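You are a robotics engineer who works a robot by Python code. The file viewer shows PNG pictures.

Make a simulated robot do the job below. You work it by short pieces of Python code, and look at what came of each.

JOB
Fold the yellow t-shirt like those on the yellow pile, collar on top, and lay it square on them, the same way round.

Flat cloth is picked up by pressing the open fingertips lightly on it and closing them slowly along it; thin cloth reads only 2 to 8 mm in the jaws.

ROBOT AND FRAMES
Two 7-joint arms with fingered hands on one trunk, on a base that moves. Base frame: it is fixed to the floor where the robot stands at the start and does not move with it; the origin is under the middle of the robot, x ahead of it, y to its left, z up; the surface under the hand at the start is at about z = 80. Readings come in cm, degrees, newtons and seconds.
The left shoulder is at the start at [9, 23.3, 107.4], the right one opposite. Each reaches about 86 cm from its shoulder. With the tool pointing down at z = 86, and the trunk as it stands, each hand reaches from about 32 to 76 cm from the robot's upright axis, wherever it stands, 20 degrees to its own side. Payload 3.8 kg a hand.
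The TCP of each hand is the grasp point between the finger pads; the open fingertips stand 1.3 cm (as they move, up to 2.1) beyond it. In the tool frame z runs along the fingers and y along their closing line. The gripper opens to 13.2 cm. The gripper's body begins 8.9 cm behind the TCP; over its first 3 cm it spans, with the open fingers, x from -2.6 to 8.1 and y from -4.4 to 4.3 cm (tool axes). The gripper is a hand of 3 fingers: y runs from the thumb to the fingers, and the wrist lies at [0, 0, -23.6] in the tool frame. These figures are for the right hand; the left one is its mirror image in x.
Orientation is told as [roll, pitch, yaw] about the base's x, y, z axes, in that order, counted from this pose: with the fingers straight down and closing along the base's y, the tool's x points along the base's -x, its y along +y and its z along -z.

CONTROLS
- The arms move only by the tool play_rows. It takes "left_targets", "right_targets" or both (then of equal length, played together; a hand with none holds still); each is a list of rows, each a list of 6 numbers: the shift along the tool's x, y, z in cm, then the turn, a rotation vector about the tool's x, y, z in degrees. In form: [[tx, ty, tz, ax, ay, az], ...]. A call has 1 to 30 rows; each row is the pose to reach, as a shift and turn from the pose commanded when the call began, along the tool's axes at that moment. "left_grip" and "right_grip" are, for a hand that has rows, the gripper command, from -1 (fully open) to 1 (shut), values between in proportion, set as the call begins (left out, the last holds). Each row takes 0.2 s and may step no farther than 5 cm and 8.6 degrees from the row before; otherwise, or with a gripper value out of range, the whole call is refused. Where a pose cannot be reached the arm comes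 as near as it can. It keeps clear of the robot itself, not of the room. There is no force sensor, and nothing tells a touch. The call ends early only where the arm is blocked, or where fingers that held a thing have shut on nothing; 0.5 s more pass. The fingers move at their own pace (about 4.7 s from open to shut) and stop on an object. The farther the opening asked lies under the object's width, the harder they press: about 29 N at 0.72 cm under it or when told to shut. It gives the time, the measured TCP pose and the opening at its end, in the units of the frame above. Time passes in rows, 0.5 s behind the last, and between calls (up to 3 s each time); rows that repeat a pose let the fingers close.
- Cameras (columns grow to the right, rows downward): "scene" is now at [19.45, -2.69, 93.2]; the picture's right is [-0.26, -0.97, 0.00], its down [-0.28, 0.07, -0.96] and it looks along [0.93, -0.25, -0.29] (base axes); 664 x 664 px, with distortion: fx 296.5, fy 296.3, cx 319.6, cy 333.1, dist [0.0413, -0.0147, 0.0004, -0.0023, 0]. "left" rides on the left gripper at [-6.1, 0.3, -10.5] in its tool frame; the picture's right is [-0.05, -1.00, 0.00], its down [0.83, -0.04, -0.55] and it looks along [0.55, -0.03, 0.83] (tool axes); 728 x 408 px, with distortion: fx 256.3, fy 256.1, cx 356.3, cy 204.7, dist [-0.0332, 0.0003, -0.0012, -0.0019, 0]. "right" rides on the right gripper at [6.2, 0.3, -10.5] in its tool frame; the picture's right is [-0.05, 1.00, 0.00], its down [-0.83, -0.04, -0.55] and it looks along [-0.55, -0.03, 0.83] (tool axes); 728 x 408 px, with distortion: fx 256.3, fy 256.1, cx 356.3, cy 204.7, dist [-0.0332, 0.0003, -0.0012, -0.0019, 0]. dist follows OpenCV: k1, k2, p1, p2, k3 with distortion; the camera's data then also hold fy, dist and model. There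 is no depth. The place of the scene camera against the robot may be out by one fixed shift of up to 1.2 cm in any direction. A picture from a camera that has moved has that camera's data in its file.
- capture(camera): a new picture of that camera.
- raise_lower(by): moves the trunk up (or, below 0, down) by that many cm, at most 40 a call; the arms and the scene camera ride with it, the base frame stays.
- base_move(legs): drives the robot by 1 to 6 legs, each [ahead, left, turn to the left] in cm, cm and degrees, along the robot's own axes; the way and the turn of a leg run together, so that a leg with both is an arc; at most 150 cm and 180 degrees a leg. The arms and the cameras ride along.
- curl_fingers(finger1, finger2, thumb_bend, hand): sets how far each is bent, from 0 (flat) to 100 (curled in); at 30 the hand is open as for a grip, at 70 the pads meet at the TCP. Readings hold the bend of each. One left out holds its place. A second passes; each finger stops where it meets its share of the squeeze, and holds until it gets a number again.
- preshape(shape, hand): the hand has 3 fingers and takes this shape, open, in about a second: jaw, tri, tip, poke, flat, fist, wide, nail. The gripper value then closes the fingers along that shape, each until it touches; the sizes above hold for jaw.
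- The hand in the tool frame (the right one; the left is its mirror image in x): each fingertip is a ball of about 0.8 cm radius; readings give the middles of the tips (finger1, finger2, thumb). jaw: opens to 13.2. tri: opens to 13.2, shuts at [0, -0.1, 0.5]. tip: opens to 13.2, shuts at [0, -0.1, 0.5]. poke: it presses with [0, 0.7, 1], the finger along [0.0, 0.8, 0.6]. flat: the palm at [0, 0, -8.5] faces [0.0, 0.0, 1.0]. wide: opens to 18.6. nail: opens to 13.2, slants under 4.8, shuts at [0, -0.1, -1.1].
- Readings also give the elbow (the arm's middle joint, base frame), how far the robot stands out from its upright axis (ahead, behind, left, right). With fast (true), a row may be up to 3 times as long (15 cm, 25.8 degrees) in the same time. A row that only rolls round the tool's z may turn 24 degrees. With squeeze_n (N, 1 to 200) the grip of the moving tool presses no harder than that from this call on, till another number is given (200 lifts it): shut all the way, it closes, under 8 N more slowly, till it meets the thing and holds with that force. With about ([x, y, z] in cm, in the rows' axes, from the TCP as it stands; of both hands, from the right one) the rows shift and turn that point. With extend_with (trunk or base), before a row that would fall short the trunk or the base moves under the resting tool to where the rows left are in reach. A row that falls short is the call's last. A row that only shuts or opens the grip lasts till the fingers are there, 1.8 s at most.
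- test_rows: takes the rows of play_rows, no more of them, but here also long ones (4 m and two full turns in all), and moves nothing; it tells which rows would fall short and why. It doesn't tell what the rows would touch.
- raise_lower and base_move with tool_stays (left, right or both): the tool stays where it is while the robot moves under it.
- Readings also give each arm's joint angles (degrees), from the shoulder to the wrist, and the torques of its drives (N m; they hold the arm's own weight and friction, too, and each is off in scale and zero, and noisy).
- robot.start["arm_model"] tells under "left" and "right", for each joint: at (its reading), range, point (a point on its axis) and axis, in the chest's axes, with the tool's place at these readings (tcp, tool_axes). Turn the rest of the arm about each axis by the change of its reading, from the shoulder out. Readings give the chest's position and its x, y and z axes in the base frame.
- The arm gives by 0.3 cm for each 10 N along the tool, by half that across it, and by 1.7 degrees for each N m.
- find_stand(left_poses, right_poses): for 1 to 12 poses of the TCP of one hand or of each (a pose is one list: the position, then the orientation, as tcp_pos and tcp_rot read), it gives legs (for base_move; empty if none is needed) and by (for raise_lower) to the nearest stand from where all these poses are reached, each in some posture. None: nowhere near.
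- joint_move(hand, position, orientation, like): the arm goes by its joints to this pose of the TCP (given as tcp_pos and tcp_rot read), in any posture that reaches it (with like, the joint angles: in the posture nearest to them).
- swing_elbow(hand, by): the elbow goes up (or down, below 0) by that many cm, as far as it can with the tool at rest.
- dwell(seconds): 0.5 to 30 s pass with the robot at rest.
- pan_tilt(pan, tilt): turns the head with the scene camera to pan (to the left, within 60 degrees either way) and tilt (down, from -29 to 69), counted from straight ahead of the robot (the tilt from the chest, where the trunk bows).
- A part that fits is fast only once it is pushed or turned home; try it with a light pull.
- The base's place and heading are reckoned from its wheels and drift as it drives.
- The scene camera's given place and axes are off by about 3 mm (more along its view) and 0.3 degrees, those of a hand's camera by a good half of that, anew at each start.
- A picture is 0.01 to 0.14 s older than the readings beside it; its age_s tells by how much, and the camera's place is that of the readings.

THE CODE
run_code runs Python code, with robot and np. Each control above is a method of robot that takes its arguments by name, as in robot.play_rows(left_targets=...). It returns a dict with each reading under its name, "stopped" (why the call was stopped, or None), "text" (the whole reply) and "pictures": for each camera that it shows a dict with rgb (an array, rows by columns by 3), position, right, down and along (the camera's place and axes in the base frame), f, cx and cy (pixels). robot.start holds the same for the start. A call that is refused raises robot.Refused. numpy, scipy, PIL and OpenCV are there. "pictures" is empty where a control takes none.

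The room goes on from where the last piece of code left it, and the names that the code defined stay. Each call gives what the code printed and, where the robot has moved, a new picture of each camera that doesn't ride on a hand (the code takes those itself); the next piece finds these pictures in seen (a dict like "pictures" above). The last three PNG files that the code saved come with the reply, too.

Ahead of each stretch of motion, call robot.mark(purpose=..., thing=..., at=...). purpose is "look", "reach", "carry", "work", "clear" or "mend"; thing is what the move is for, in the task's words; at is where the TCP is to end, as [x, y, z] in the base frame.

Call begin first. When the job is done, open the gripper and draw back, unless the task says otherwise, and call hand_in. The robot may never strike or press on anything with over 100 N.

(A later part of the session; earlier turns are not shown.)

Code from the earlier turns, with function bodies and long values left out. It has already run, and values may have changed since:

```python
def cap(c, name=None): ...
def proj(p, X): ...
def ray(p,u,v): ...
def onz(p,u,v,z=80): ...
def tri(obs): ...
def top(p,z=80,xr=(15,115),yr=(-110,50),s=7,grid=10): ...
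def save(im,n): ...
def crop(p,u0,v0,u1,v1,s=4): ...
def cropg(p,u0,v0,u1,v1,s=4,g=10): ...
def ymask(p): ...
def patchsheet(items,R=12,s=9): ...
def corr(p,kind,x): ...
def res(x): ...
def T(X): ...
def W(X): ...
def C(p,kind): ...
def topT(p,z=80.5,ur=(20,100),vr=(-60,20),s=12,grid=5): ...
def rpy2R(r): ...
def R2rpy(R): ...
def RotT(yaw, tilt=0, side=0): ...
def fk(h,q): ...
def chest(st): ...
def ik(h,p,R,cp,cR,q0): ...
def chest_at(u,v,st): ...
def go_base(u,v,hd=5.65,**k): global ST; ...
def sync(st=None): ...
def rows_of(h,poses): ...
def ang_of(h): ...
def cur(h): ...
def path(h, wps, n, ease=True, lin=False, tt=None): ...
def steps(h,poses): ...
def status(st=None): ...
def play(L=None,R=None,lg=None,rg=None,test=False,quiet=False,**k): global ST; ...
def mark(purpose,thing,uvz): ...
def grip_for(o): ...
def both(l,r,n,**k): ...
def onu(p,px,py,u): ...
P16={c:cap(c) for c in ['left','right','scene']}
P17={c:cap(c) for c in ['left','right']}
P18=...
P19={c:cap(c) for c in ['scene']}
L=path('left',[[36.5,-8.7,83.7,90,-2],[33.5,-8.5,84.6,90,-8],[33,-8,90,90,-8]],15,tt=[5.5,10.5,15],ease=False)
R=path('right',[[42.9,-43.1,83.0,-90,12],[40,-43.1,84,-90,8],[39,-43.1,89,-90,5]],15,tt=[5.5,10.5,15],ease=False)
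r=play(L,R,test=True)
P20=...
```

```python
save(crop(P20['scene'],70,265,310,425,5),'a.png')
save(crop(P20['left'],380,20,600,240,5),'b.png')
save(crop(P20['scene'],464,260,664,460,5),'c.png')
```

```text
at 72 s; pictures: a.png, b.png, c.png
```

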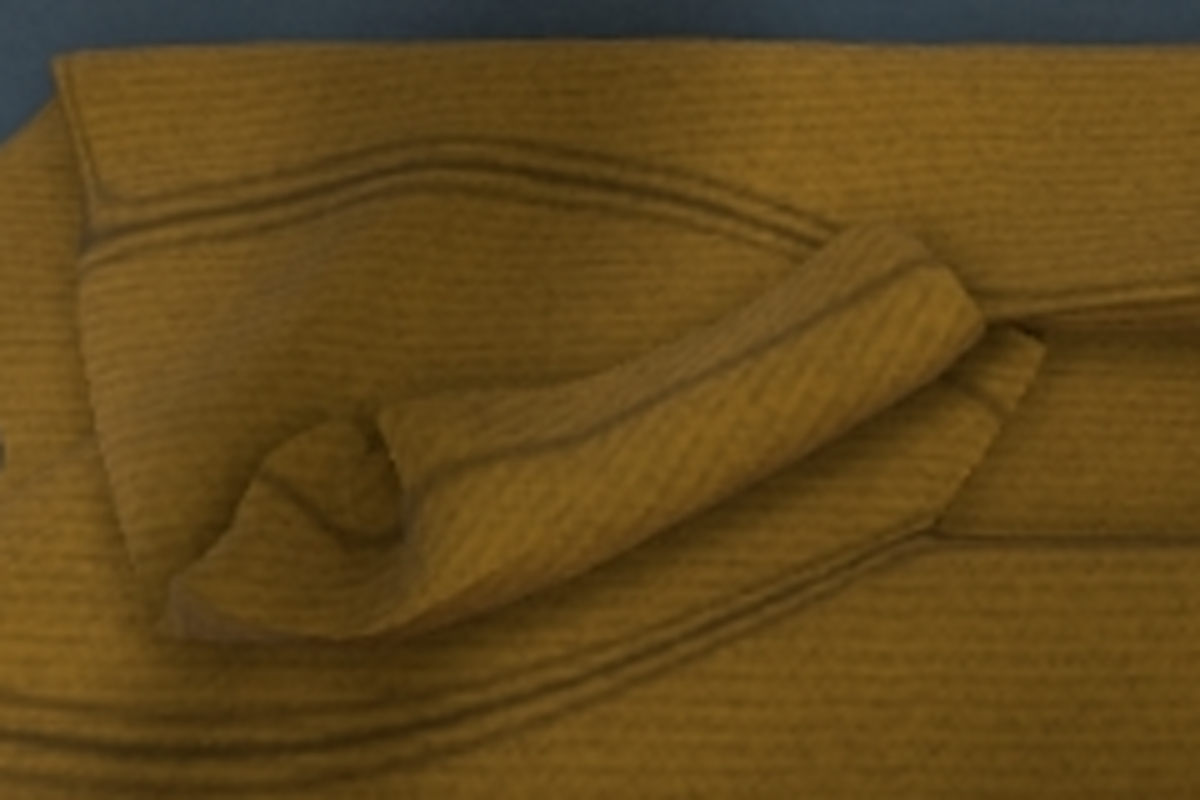

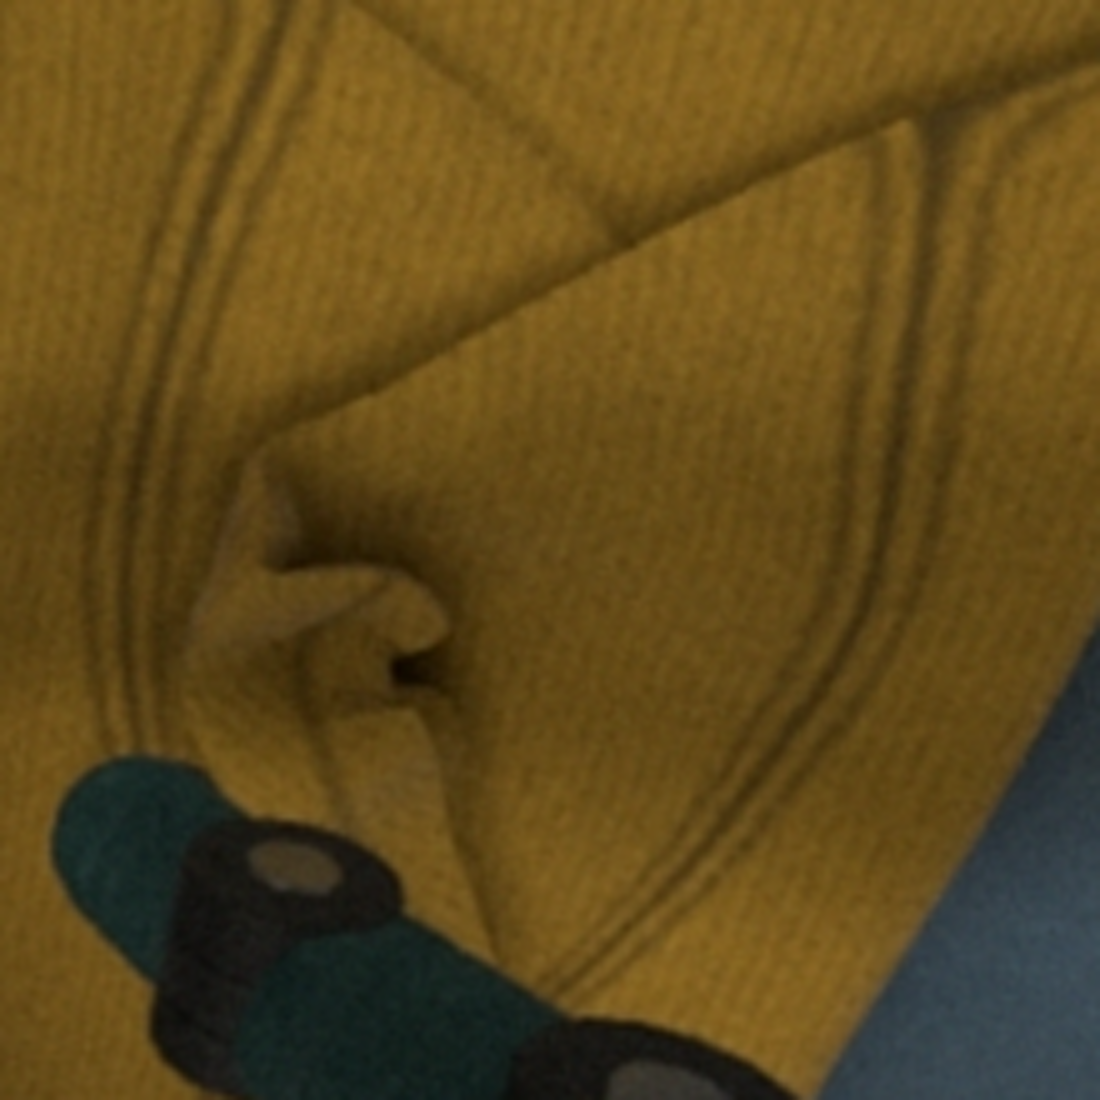

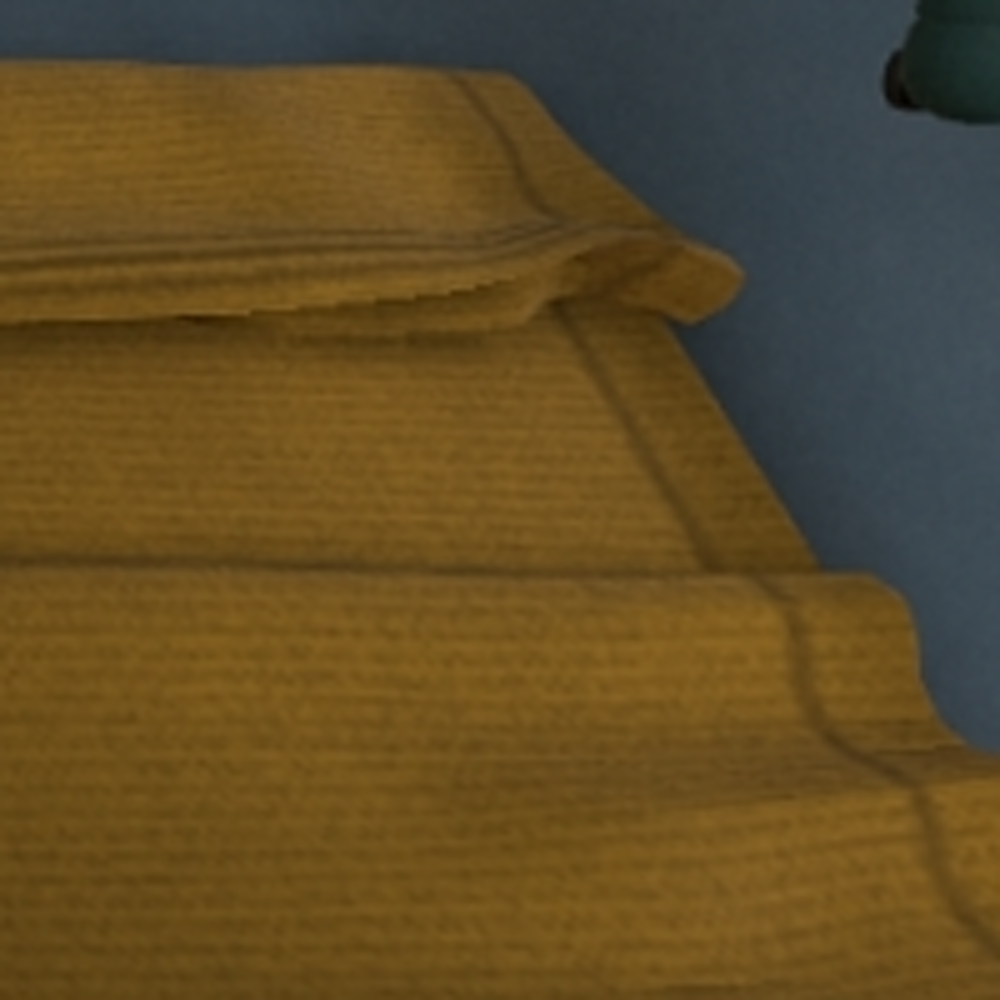

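```python
s_=C(P20['scene'],'s'); l_=C(P20['left'],'l'); r_=C(P20['right'],'r')
for n,a,b in [('notch',(145.2,349.5),(459.5,152)),('cuff edge',(146.6,346.6),(462.6,162)),('fold start',(104,382),(431,110)),('seam top',(86.6,313.6),(565.6,42.6)),('tip stitch',(121.6,359),(459,136)),('sleeve cross',(89,353),(505,68)),('shoulder corner',(81,276.5),(663,10))]:
    X,e=tri([(s_,*a),(l_,*b)]); print(n,T(X),np.round(e,1))
save(np.hstack([topT(s_,z=82.3,ur=(27,52),vr=(-20,6),s=24),topT(l_,z=82.3,ur=(27,52),vr=(-20,6),s=24)]),'a.png')
save(np.hstack([topT(s_,z=81,ur=(27,52),vr=(-52,-28),s=24),topT(r_,z=81,ur=(27,52),vr=(-52,-28),s=24)]),'b.png')
```

```text
notch [39.36 -8.05 82.9 ] [2.6 2.7]
cuff edge [39.43 -8.46 83.46] [0.3 0.4]
fold start [37.04 -5.64 82.24] [4.2 4. ]
seam top [43.97 -1.13 81.48] [0.9 1.3]
tip stitch [38.75 -6.81 83.07] [0.9 0.9]
sleeve cross [40.7  -2.68 81.16] [4.2 5.1]
shoulder corner [48.12  0.88 81.84] [0.1 0.3]
at 72 s; pictures: a.png, b.png
```

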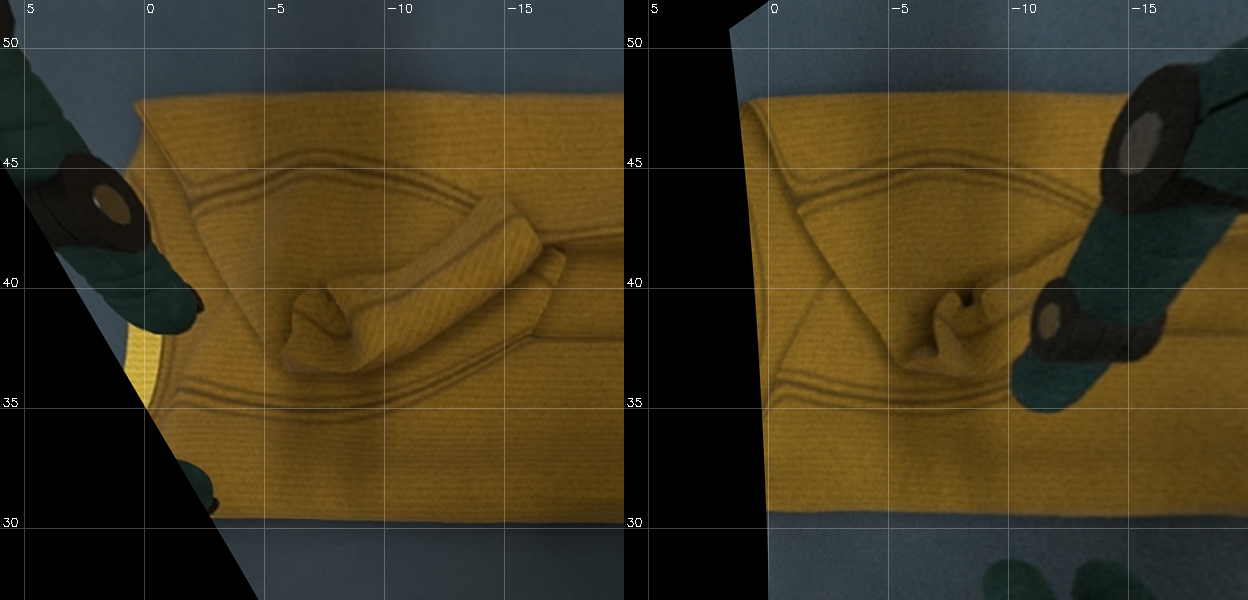

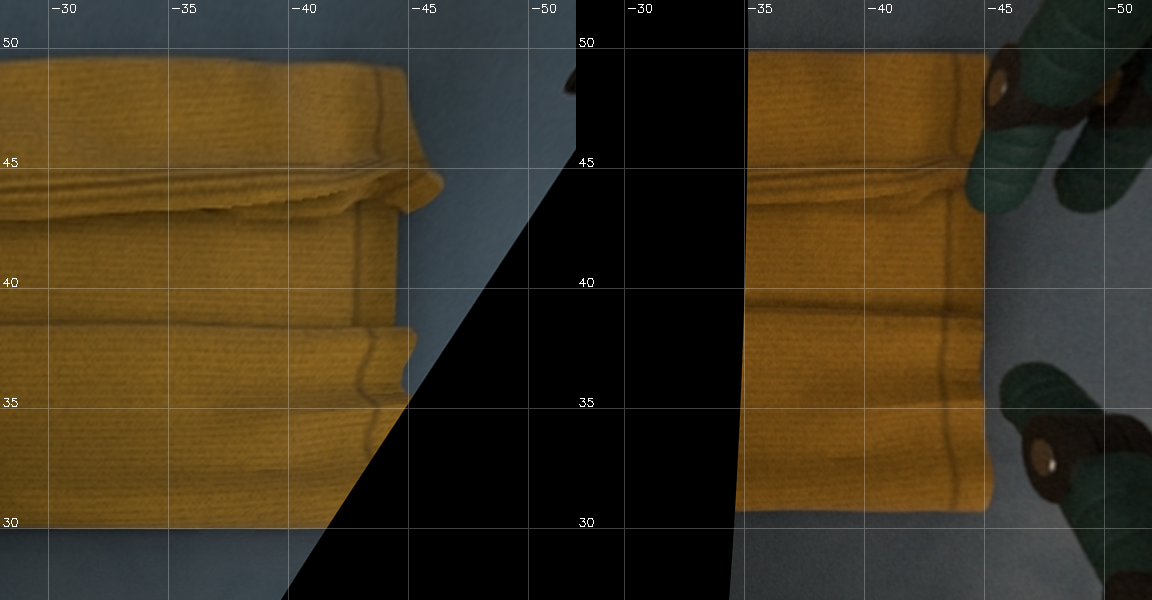

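```python
mark("mend","yellow t-shirt (smooth the turned-back cuff)",[31,-10.3,83.2])
L=path('left',[[39.5,-9,88,90,-2],[42.4,-9.3,85,90,0],[42.2,-9.4,83.1,90,0]],10)
r=play(L,test=True)
play(L,lg=grip_for(0.0))
L=path('left',[[36,-9.9,83.0,90,-3],[31.5,-10.3,82.9,90,-8],[30,-10.5,84.5,90,-10],[30,-10.5,89,90,-10]],18,tt=[6,10.5,13,16.5])
r=play(L,test=True)
p=cap('left')
```

```text
[(np.float64(1.8107117132735064), np.float64(1.5438806117454282))]
every row is in reach
left fingertips at the last pose, as now bent (base frame): [[40.2, -4.2, 82.6], [40.4, -6.6, 82.6], [45.6, -4.9, 82.7]]
left pos [42.21 -9.35 83.13] err [0.01 0.05 0.03] rot [0.0, 0.2, 95.5] open 0.0 tips [[-1.12, 0.37, 0.42], [1.14, 0.4, 0.48], [-0.08, -0.52, 0.35]] bend [72.0, 72.0, 71.0]
   q [60.3, 47.3, -64.1, 121.9, -113.3, 92.8, 82.6] tau [12.96, 4.76, 6.8, 2.61, -0.09, 0.1, 0.07]
right pos [ 39.01 -43.16  88.85] err [ 0.01 -0.06 -0.15] rot [5.2, 0.1, -84.1] open 3.67 tips [[1.22, 2.55, 0.46], [-1.22, 2.61, 0.46], [0.0, -2.71, 0.42]] bend [59.0, 59.0, 59.0]
   q [60.0, 73.1, -61.2, 140.6, 72.0, -85.2, 80.3] tau [9.81, 4.75, 5.45, 1.82, -0.16, 0.09, 0.03]
t 74.5 stopped None chest [9.31, -20.37, 118.09]
[(np.float64(1.357799934544289), np.float64(1.4324385288106165))]
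every row is in reach
left fingertips at the last pose, as now bent (base frame): [[30.3, -6.3, 88.7], [30.5, -8.7, 88.6], [31.3, -7.4, 88.6]]
at 74 s; pictures: scene, left.png
```

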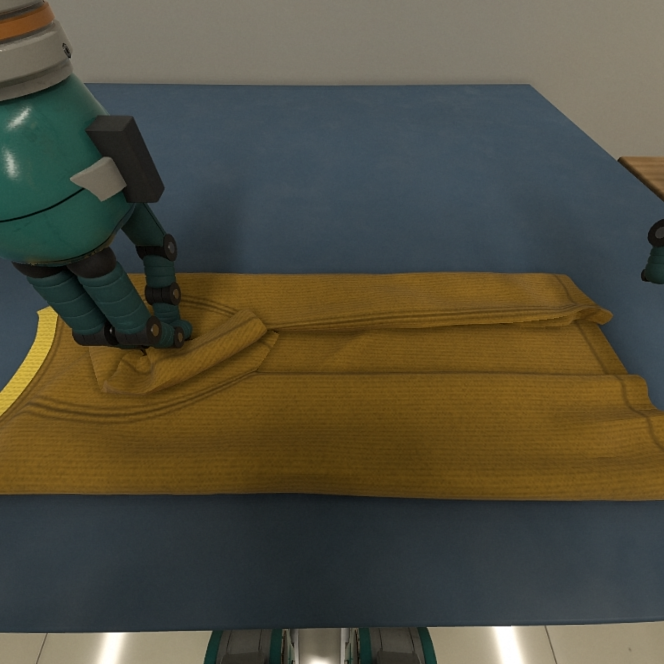

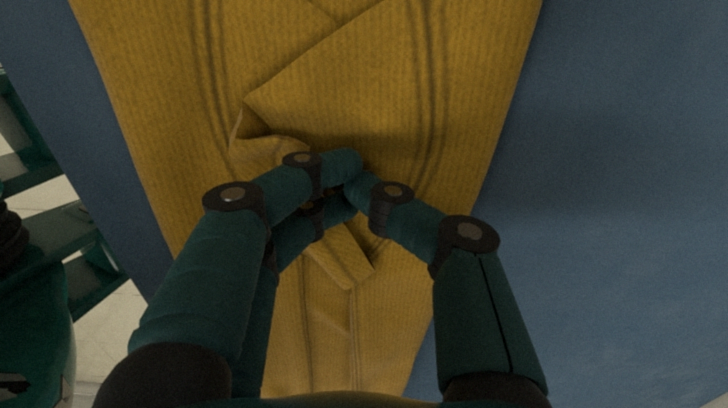

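```python
L=path('left',[[36,-9.9,83.0,90,-3],[32,-10.3,82.9,90,-8],[30.7,-10.5,84.5,90,-10],[30.7,-10.5,89,90,-10]],18,tt=[6,10.5,13,16.5])
play(L)
P21={c:cap(c) for c in ['left','scene']}
save(topT(C(P21['scene'],'s'),z=81.3,ur=(25,55),vr=(-55,15),s=16),'scene.png')
```

```text
left pos [ 30.68 -10.44  88.97] err [-0.02  0.06 -0.03] rot [9.9, 0.0, 95.7] open 0.0 tips [[-1.12, 0.37, 0.42], [1.17, 0.25, 0.42], [-0.03, -0.32, 0.09]] bend [72.0, 72.0, 72.0]
   q [64.9, 46.9, -63.5, 138.4, -97.2, 97.6, 101.8] tau [12.24, 4.82, 6.14, 1.65, 0.16, 0.07, 0.01]
right pos [ 39.   -43.16  88.84] err [ 0.   -0.06 -0.16] rot [5.2, 0.1, -84.1] open 3.67 tips [[1.22, 2.55, 0.46], [-1.22, 2.61, 0.46], [0.0, -2.71, 0.42]] bend [59.0, 59.0, 59.0]
   q [60.0, 73.1, -61.1, 140.7, 72.1, -85.3, 80.3] tau [9.74, 4.94, 5.41, 1.89, -0.1, 0.04, 0.07]
t 78.4 stopped None chest [9.34, -20.37, 118.07]
at 78 s; pictures: scene, left.png, scene.png
```

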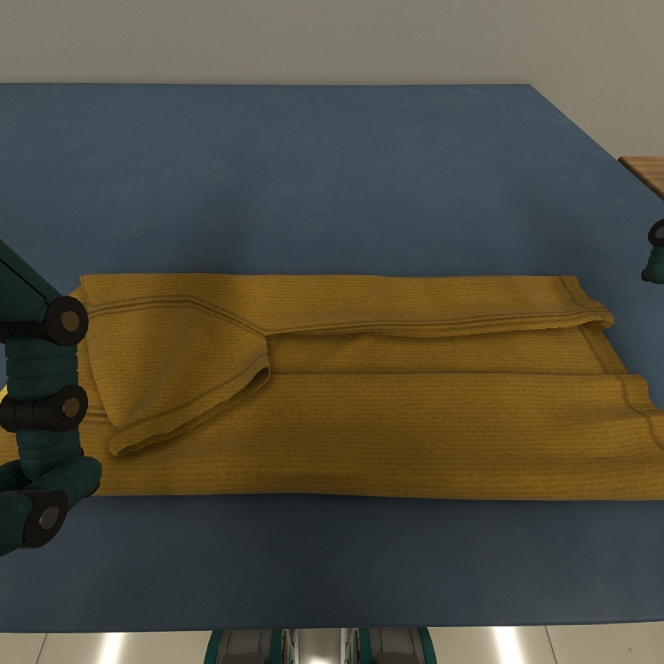

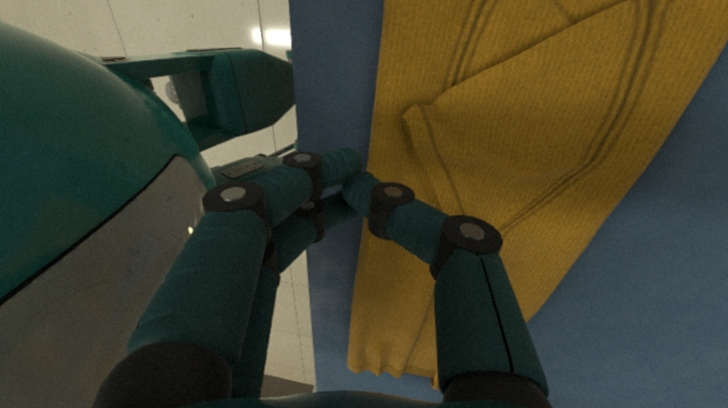

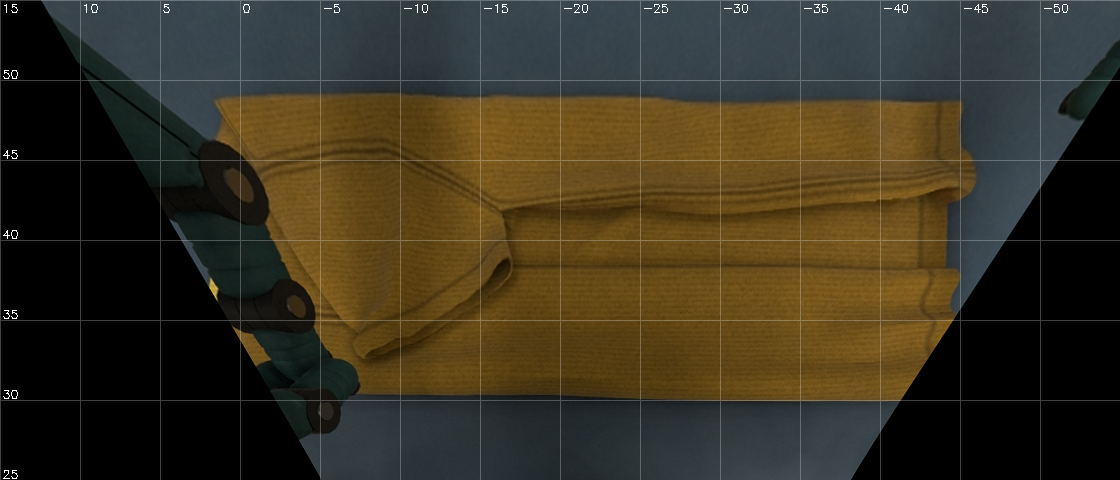

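```python
mark("reach","yellow t-shirt (hem corners)",[46,-41.4,82.2])
go_base(-4,-35); sync()
P22={c:cap(c) for c in ['scene']}
save(topT(C(P22['scene'],'s'),z=81.0,ur=(22,55),vr=(-55,15),s=16),'scene.png')
print(cur('left'),cur('right'))
L=path('left',[[36,-30,91,45,0],[46.2,-41.4,85.5,0,0]],16); R=path('right',[[29,-52,89,-45,0],[33,-41.4,85.5,0,0]],16)
L2=L+[(W([46.2,-41.4,82]),RotT(0)),(W([46.2,-29.4,92]),RotT(0)),(W([46.2,-20,83]),RotT(0)),(W([46.2,-13,83]),RotT(0))]
R2=R+[(W([33,-41.4,82]),RotT(0)),(W([33,-29.4,92]),RotT(0)),(W([33,-20,83]),RotT(0)),(W([33,-13,83]),RotT(0))]
r=play(L2,R2,test=True)
```

```text
base [ -4.32 -35.3 ] 5.6 None
[np.float64(17.920396028263703), np.float64(-24.242058621127672), np.float64(88.97), np.float64(90.15226735305313), np.float64(-9.89996573154069), np.float64(-0.026179159107480823)] [np.float64(26.29632991412721), np.float64(-56.895314684492064), np.float64(88.84), np.float64(-89.5482114724699), np.float64(5.099842287263017), np.float64(0.04016101059535436)]
[(np.float64(15.620499351813313), np.float64(7.189485912155822)), (np.float64(15.62049935181331), np.float64(7.035441958097971))]
every row is in reach
left fingertips at the last pose, as now bent (base frame): [[48.3, -7.9, 82.5], [45.9, -8.2, 82.5], [47.2, -8.9, 82.8]]
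right fingertips at the last pose, as now bent (base frame): [[32.6, -7.3, 82.6], [35.0, -7.1, 82.6], [34.4, -12.5, 82.7]]
at 80 s; pictures: scene, scene.png
```

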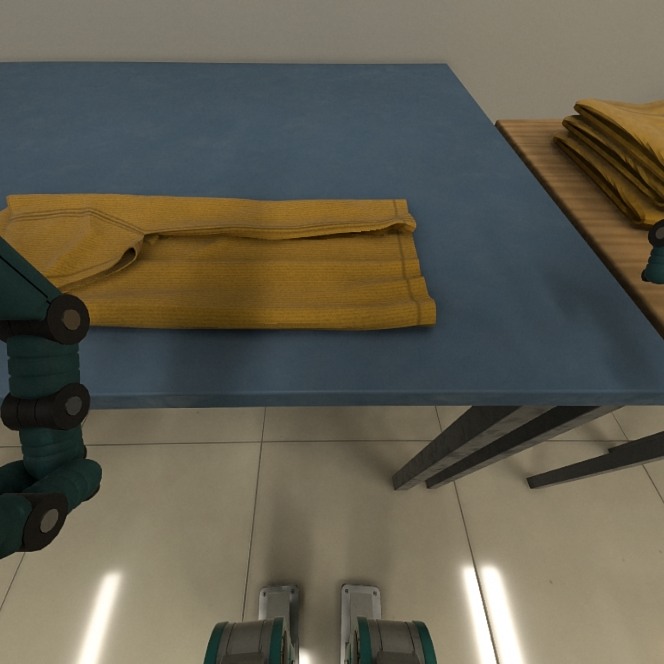

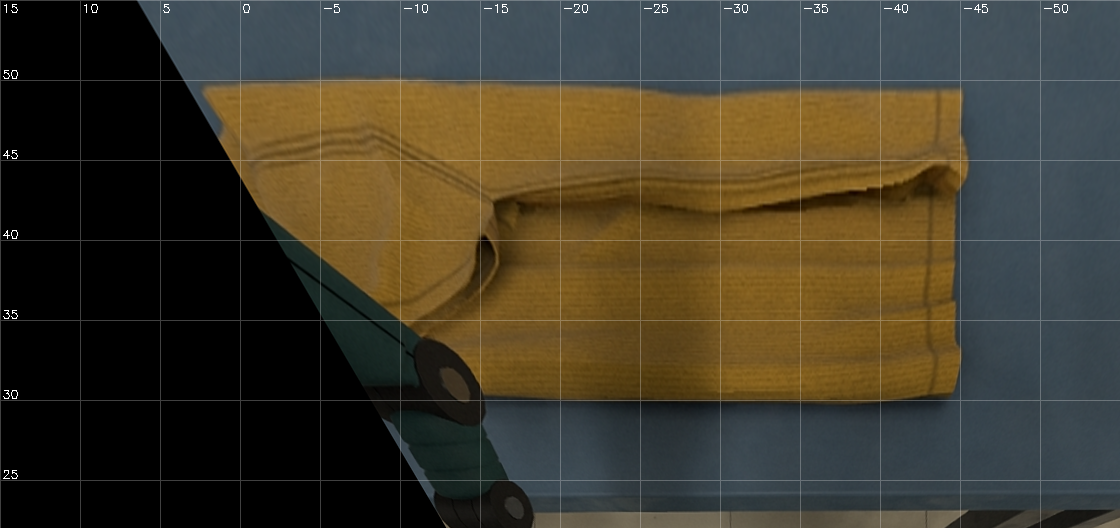

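```python
def intool(p,pos,R):
    q=dict(p); q['position']=R.T@(p['position']-pos)
    for k in('right','down','along'): q[k]=R.T@p[k]
    return q
a=intool(C(P16['scene'],'s'),W([61.05,-8.69,81.93]),RotT(90)); b=intool(C(P18['scene'],'s'),W([39,-8.65,83.95]),RotT(90))
for n,x,y in [('plate top',(215,40),(68,126)),('plate bottom',(222,89),(119,210))]:
    print(n,tri([(a,*x),(b,*y)]))
# silhouettes on the tool's mid plane y=0
def ony(p,u,v):
    d=ray(p,u,v); return p['position']+d*(0-p['position'][1])/d[1]
for n,x in [('bulb L',(120,40)),('bulb R',(198,40)),('cam L',(54,62)),('wrist L',(101,5)),('wrist R',(190,5))]: print(n,ony(a,*x))
save(crop(P16['scene'],30,0,260,230,4),'a.png')
```

```text
plate top (array([  3.74,  -0.53, -13.18]), [2.175651827269882, 5.33021015685559])
plate bottom (array([ 3.3 , -1.12, -9.78]), [0.9113213718256227, 1.9054089645451924])
bulb L [ -3.62   0.   -13.11]
bulb R [  2.56   0.   -13.16]
cam L [ -9.79   0.   -11.74]
wrist L [ -4.     0.   -15.04]
wrist R [  2.61   0.   -15.06]
at 80 s; pictures: a.png
```

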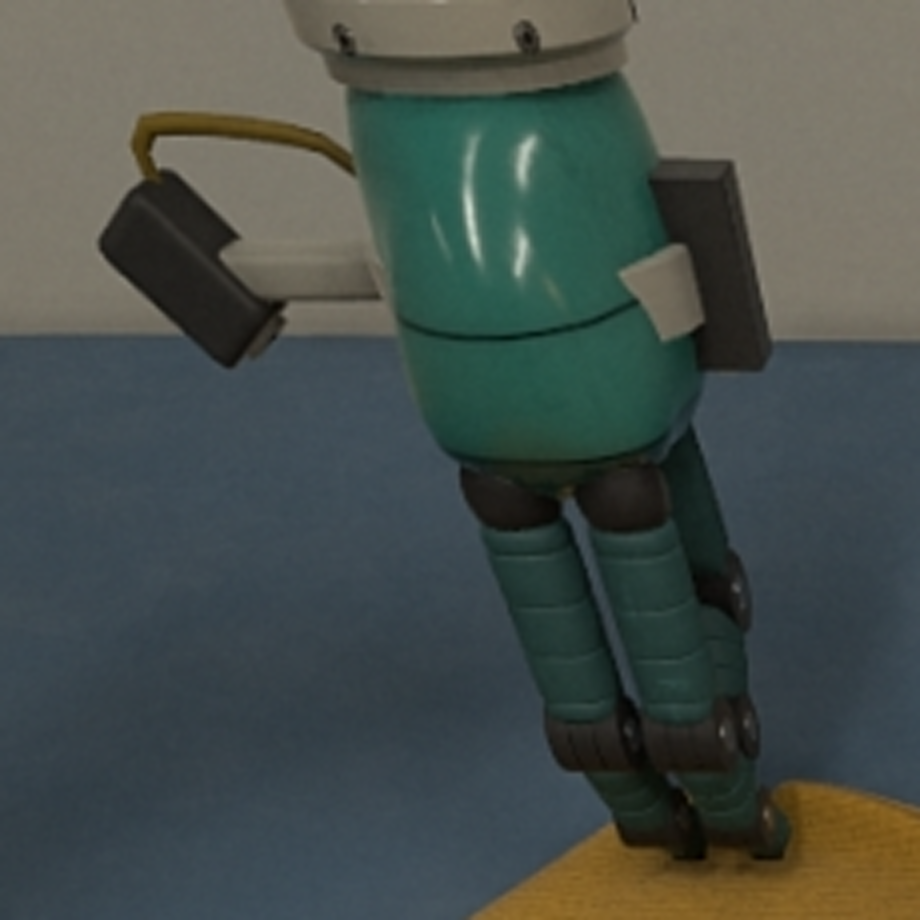

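```python
L=path('left',[[36,-30,91,45,0],[46.2,-41.4,85.3,0,0]],16); R=path('right',[[29,-52,89,-45,0],[33,-41.4,85.3,0,0]],16)
play(L,R,lg=grip_for(4.4),rg=grip_for(4.4))
P23={c:cap(c) for c in ['left','right']}
save(np.hstack([topT(C(P23['left'],'l'),z=81,ur=(25,55),vr=(-52,-28),s=22),topT(C(P23['right'],'r'),z=81,ur=(25,55),vr=(-52,-28),s=22)]),'a.png')
```

```text
left pos [ 46.06 -41.48  85.38] err [-0.14 -0.08  0.08] rot [-0.1, 0.0, 5.8] open 4.45 tips [[-1.22, 2.96, 0.45], [1.19, 3.02, 0.49], [0.01, -3.19, 0.36]] bend [57.0, 57.0, 56.0]
   q [86.6, 11.9, -71.7, 57.9, -101.9, 84.8, -27.5] tau [18.77, 4.45, 6.48, 1.51, -0.08, 0.02, 0.05]
right pos [ 32.95 -41.5   85.38] err [-0.05 -0.1   0.08] rot [-0.2, 0.0, 5.5] open 4.39 tips [[1.18, 2.98, 0.48], [-1.29, 2.99, 0.49], [0.06, -3.16, 0.4]] bend [57.0, 57.0, 57.0]
   q [75.1, 40.6, -72.6, 111.4, 74.7, -87.7, -4.6] tau [13.69, 2.43, 6.37, 2.18, -0.05, 0.12, 0.06]
t 84.7 stopped None chest [-2.14, -35.46, 118.09]
at 85 s; pictures: scene, left.png, right.png, a.png
```

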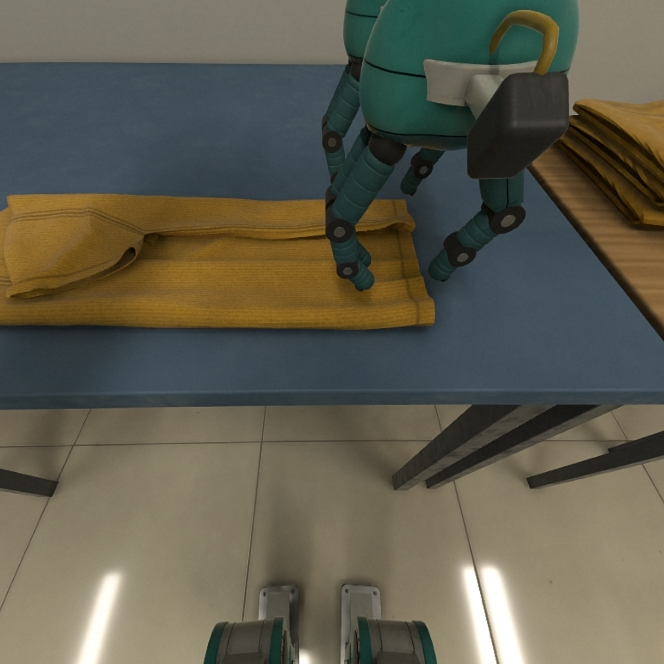

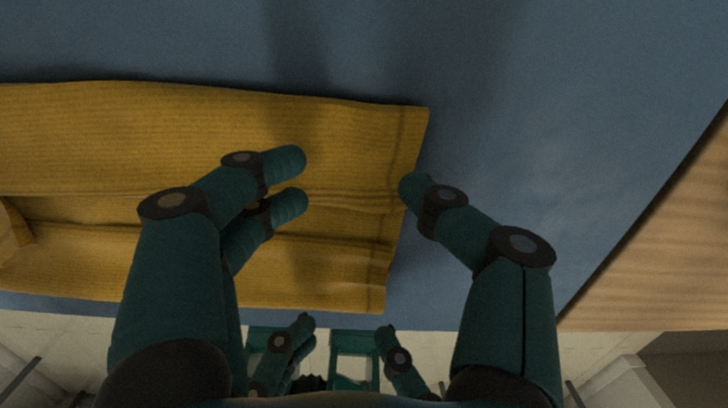

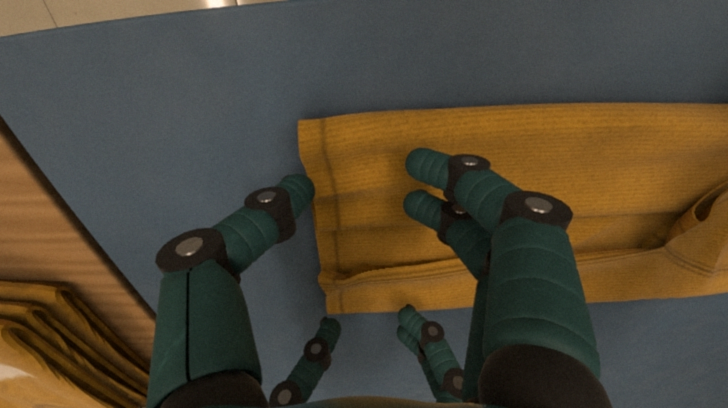

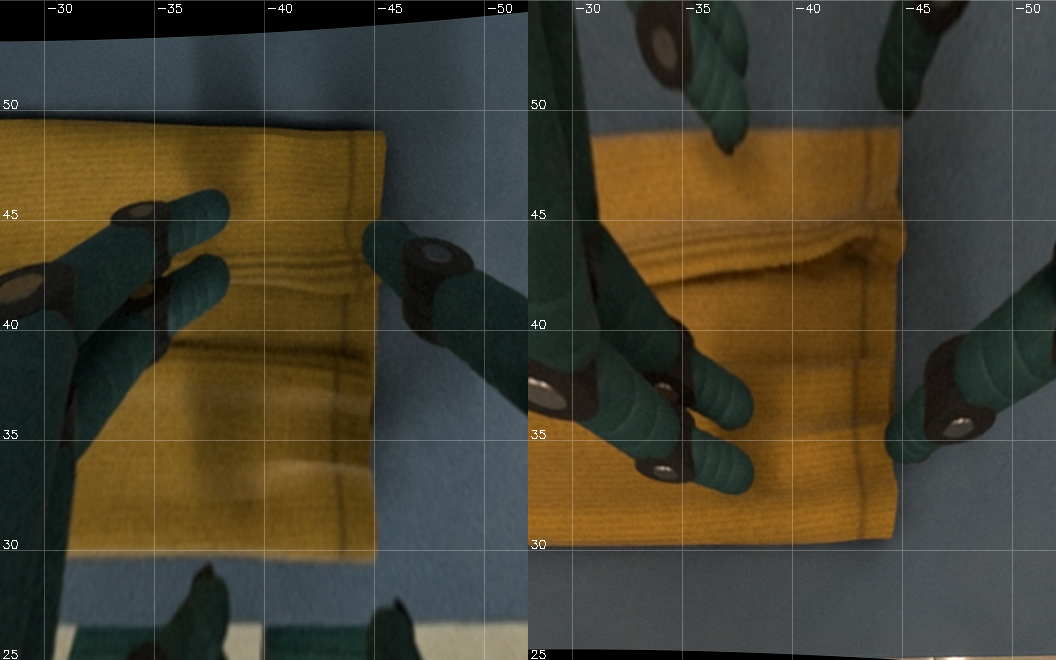

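```python
both([46.2,-41.2,82.0,0,0],[33.1,-40.5,81.5,0,0],5)
P24={c:cap(c) for c in ['left','right']}
```

```text
left pos [ 46.04 -41.28  82.13] err [-0.16 -0.08  0.13] rot [-0.1, 0.0, 5.8] open 4.45 tips [[-1.22, 2.96, 0.45], [1.19, 3.02, 0.49], [0.01, -3.19, 0.36]] bend [57.0, 57.0, 56.0]
   q [84.0, 10.2, -73.4, 54.9, -103.2, 81.7, -29.0] tau [17.1, 3.24, 5.33, 1.22, 0.07, 0.06, -0.02]
right pos [ 33.03 -40.61  81.72] err [-0.07 -0.11  0.22] rot [-0.3, 0.0, 5.5] open 4.42 tips [[1.16, 2.84, 0.49], [-1.29, 2.99, 0.49], [0.06, -3.16, 0.4]] bend [57.0, 57.0, 57.0]
   q [73.1, 37.6, -76.1, 107.4, 71.0, -84.3, -5.3] tau [12.99, 0.76, 5.28, 2.33, 0.12, 0.31, 0.02]
t 86.2 stopped None chest [-2.23, -35.47, 118.13]
at 86 s; pictures: scene, left.png, right.png
```

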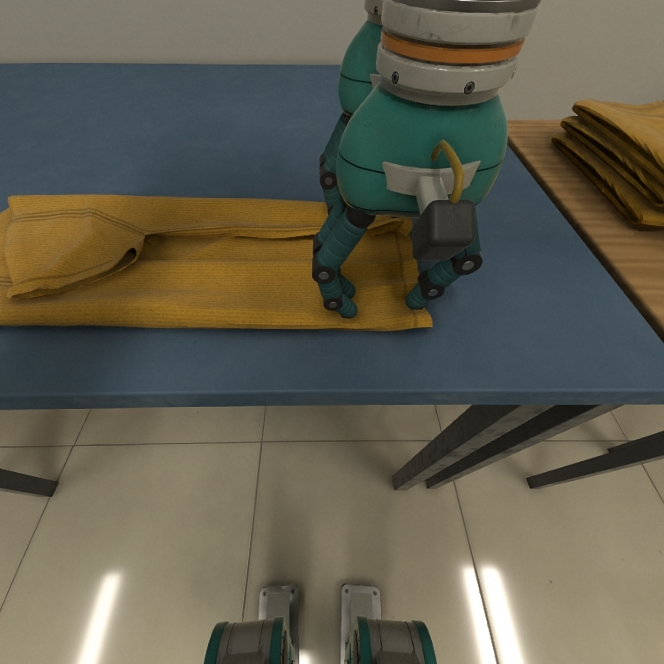

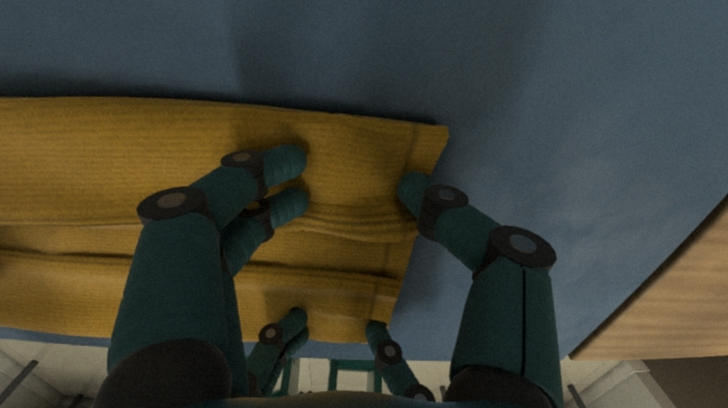

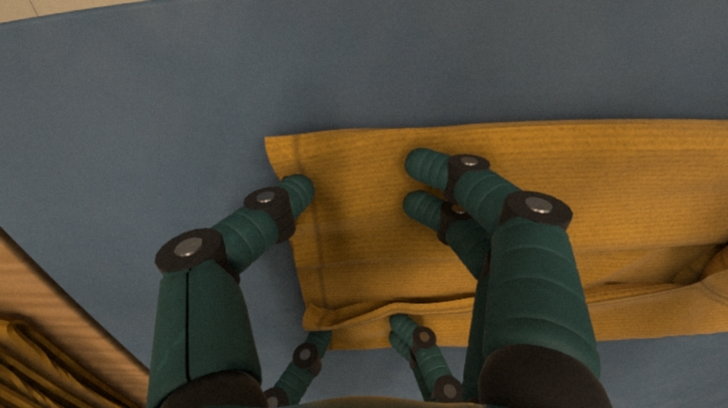

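```python
mark("work","yellow t-shirt (pinch the hem corners)",[46.2,-41.2,81.75])
L=[(W([46.2,-41.2,81.75]),RotT(0))]*9; R=[(W([33.1,-40.5,81.35]),RotT(0))]*9
play(L,R,lg=1,rg=1)
P25={c:cap(c) for c in ['left','right','scene']}
save(topT(C(P25['scene'],'s'),z=81.0,ur=(22,55),vr=(-55,15),s=16),'scene.png')
```

```text
left pos [ 46.02 -41.17  82.16] err [-0.18  0.03  0.41] rot [-0.1, -0.1, 5.8] open 0.24 tips [[-1.15, 0.79, 0.63], [1.18, 0.76, 0.6], [0.03, -1.48, 0.39]] bend [70.0, 69.0, 67.0]
   q [84.1, 10.3, -73.4, 54.9, -103.3, 81.7, -29.1] tau [15.19, 2.98, 4.08, 1.56, 0.02, -0.48, 0.09]
right pos [ 32.99 -40.39  81.81] err [-0.11  0.11  0.46] rot [0.1, -0.2, 5.6] open 0.03 tips [[1.17, 0.88, 0.71], [-1.19, 0.58, 0.78], [0.0, -1.56, 0.53]] bend [69.0, 70.0, 67.0]
   q [73.1, 37.7, -76.0, 107.6, 70.8, -84.1, -5.3] tau [10.65, 2.73, 3.48, 1.59, -0.08, -0.4, 0.06]
t 88.5 stopped None chest [-2.28, -35.41, 118.08]
at 89 s; pictures: scene, left.png, right.png, scene.png
```

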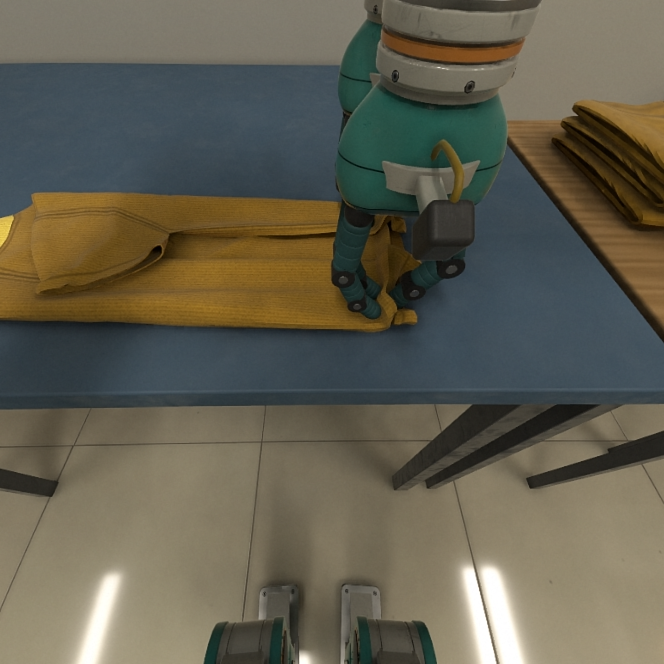

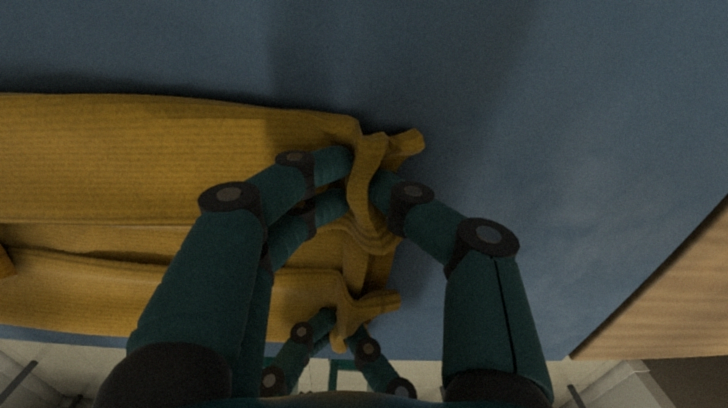

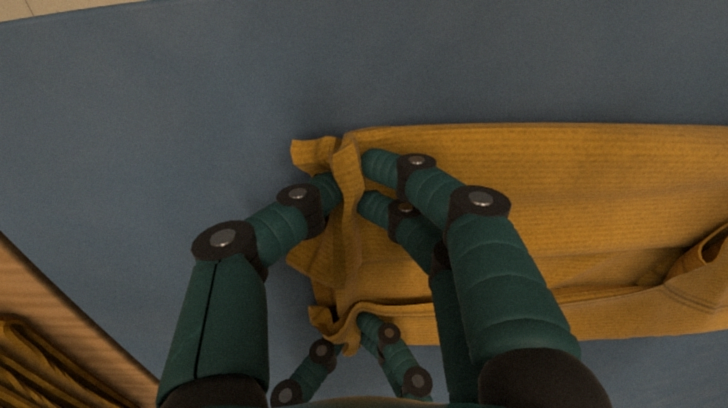

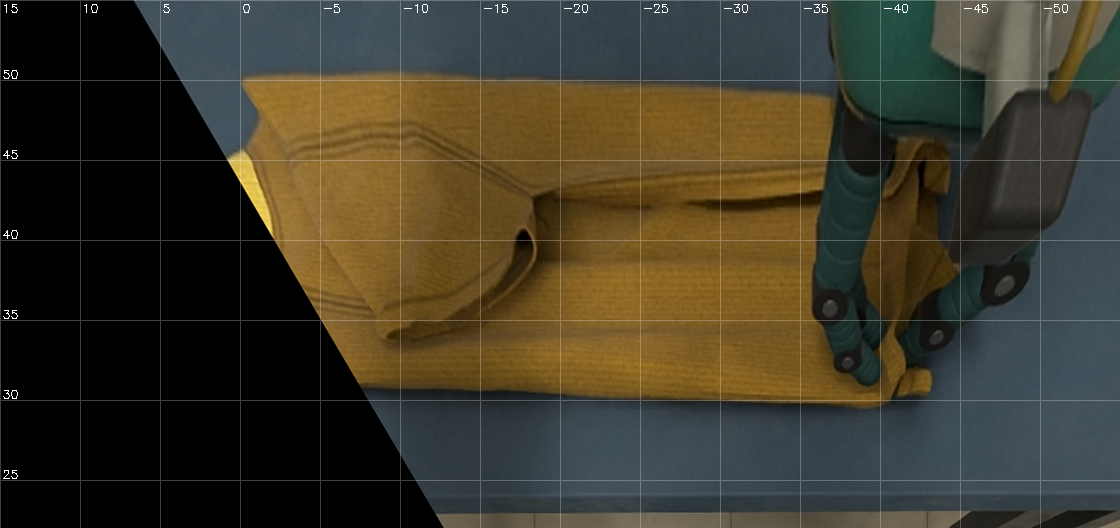

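```python
mark("work","yellow t-shirt (fold the hem up to the collar)",[46.8,-8.1,84])
L=path('left',[[46.3,-38.5,86.5,0,0],[46.5,-31.2,93,0,0]],12); R=path('right',[[33.2,-37.8,86.1,0,0],[33.4,-30.5,92.6,0,0]],12)
play(L,R)
P26={c:cap(c) for c in ['left','right']}
```

```text
left pos [ 46.39 -31.29  93.03] err [-0.11 -0.09  0.03] rot [0.0, 0.1, 5.8] open 0.1 tips [[-1.2, 0.38, 0.61], [1.2, 0.47, 0.51], [-0.02, -1.33, 0.42]] bend [71.0, 71.0, 67.0]
   q [87.3, 31.7, -67.9, 78.1, -96.3, 91.5, -26.8] tau [19.03, 5.47, 7.46, 0.87, -0.28, -0.1, 0.0]
right pos [ 33.35 -30.58  92.72] err [-0.05 -0.08  0.12] rot [-0.1, -0.2, 5.5] open 0.1 tips [[1.2, 0.5, 0.57], [-1.15, 0.49, 0.57], [0.01, -1.32, 0.44]] bend [71.0, 71.0, 67.0]
   q [86.8, 24.5, -68.6, 99.0, 81.6, -94.3, 0.7] tau [15.21, 2.2, 7.15, 1.41, 0.12, 0.03, -0.02]
t 92.2 stopped None chest [-2.16, -35.46, 118.11]
at 92 s; pictures: scene, left.png, right.png
```

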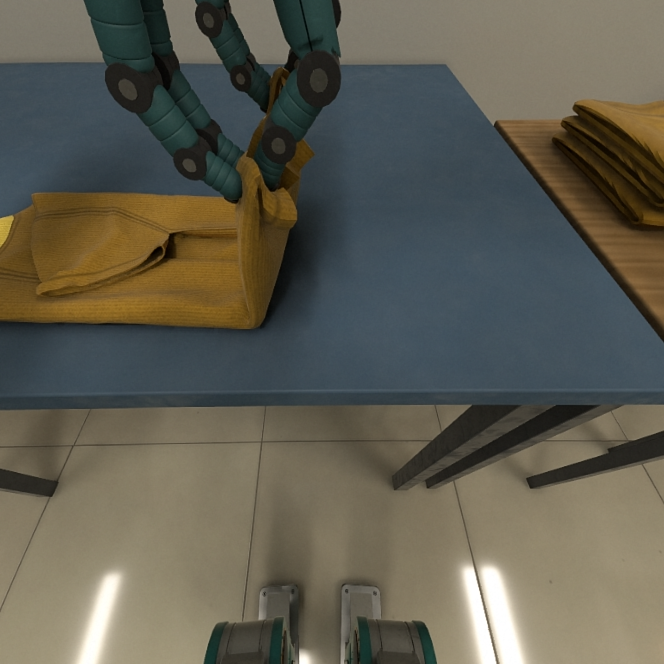

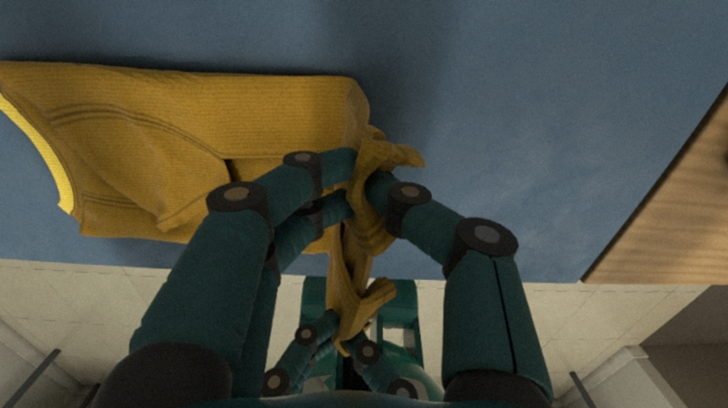

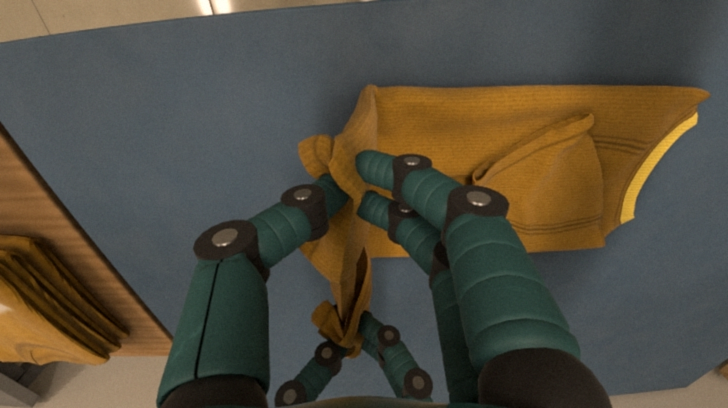

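```python
go_base(-4.0,-21); sync()
print(cur('left'),cur('right'))
P27={c:cap(c) for c in ['left','right','scene']}
save(np.hstack([topT(C(P27['left'],'l'),z=80.8,ur=(25,55),vr=(-28,6),s=18),topT(C(P27['right'],'r'),z=80.8,ur=(25,55),vr=(-28,6),s=18)]),'scene.png')
```

```text
base [ -4.01 -20.49] 5.8 None
[np.float64(46.73870873650695), np.float64(-16.742828483979896), np.float64(92.99), np.float64(0.15000022846230973), np.float64(-0.09999965730526468), np.float64(-0.00026179935456884017)] [np.float64(33.68909854086469), np.float64(-16.094928999654158), np.float64(92.71), np.float64(-0.15034975008225268), np.float64(0.1997372094421756), np.float64(-0.10052386524167382)]
at 94 s; pictures: scene, left.png, right.png, scene.png
```

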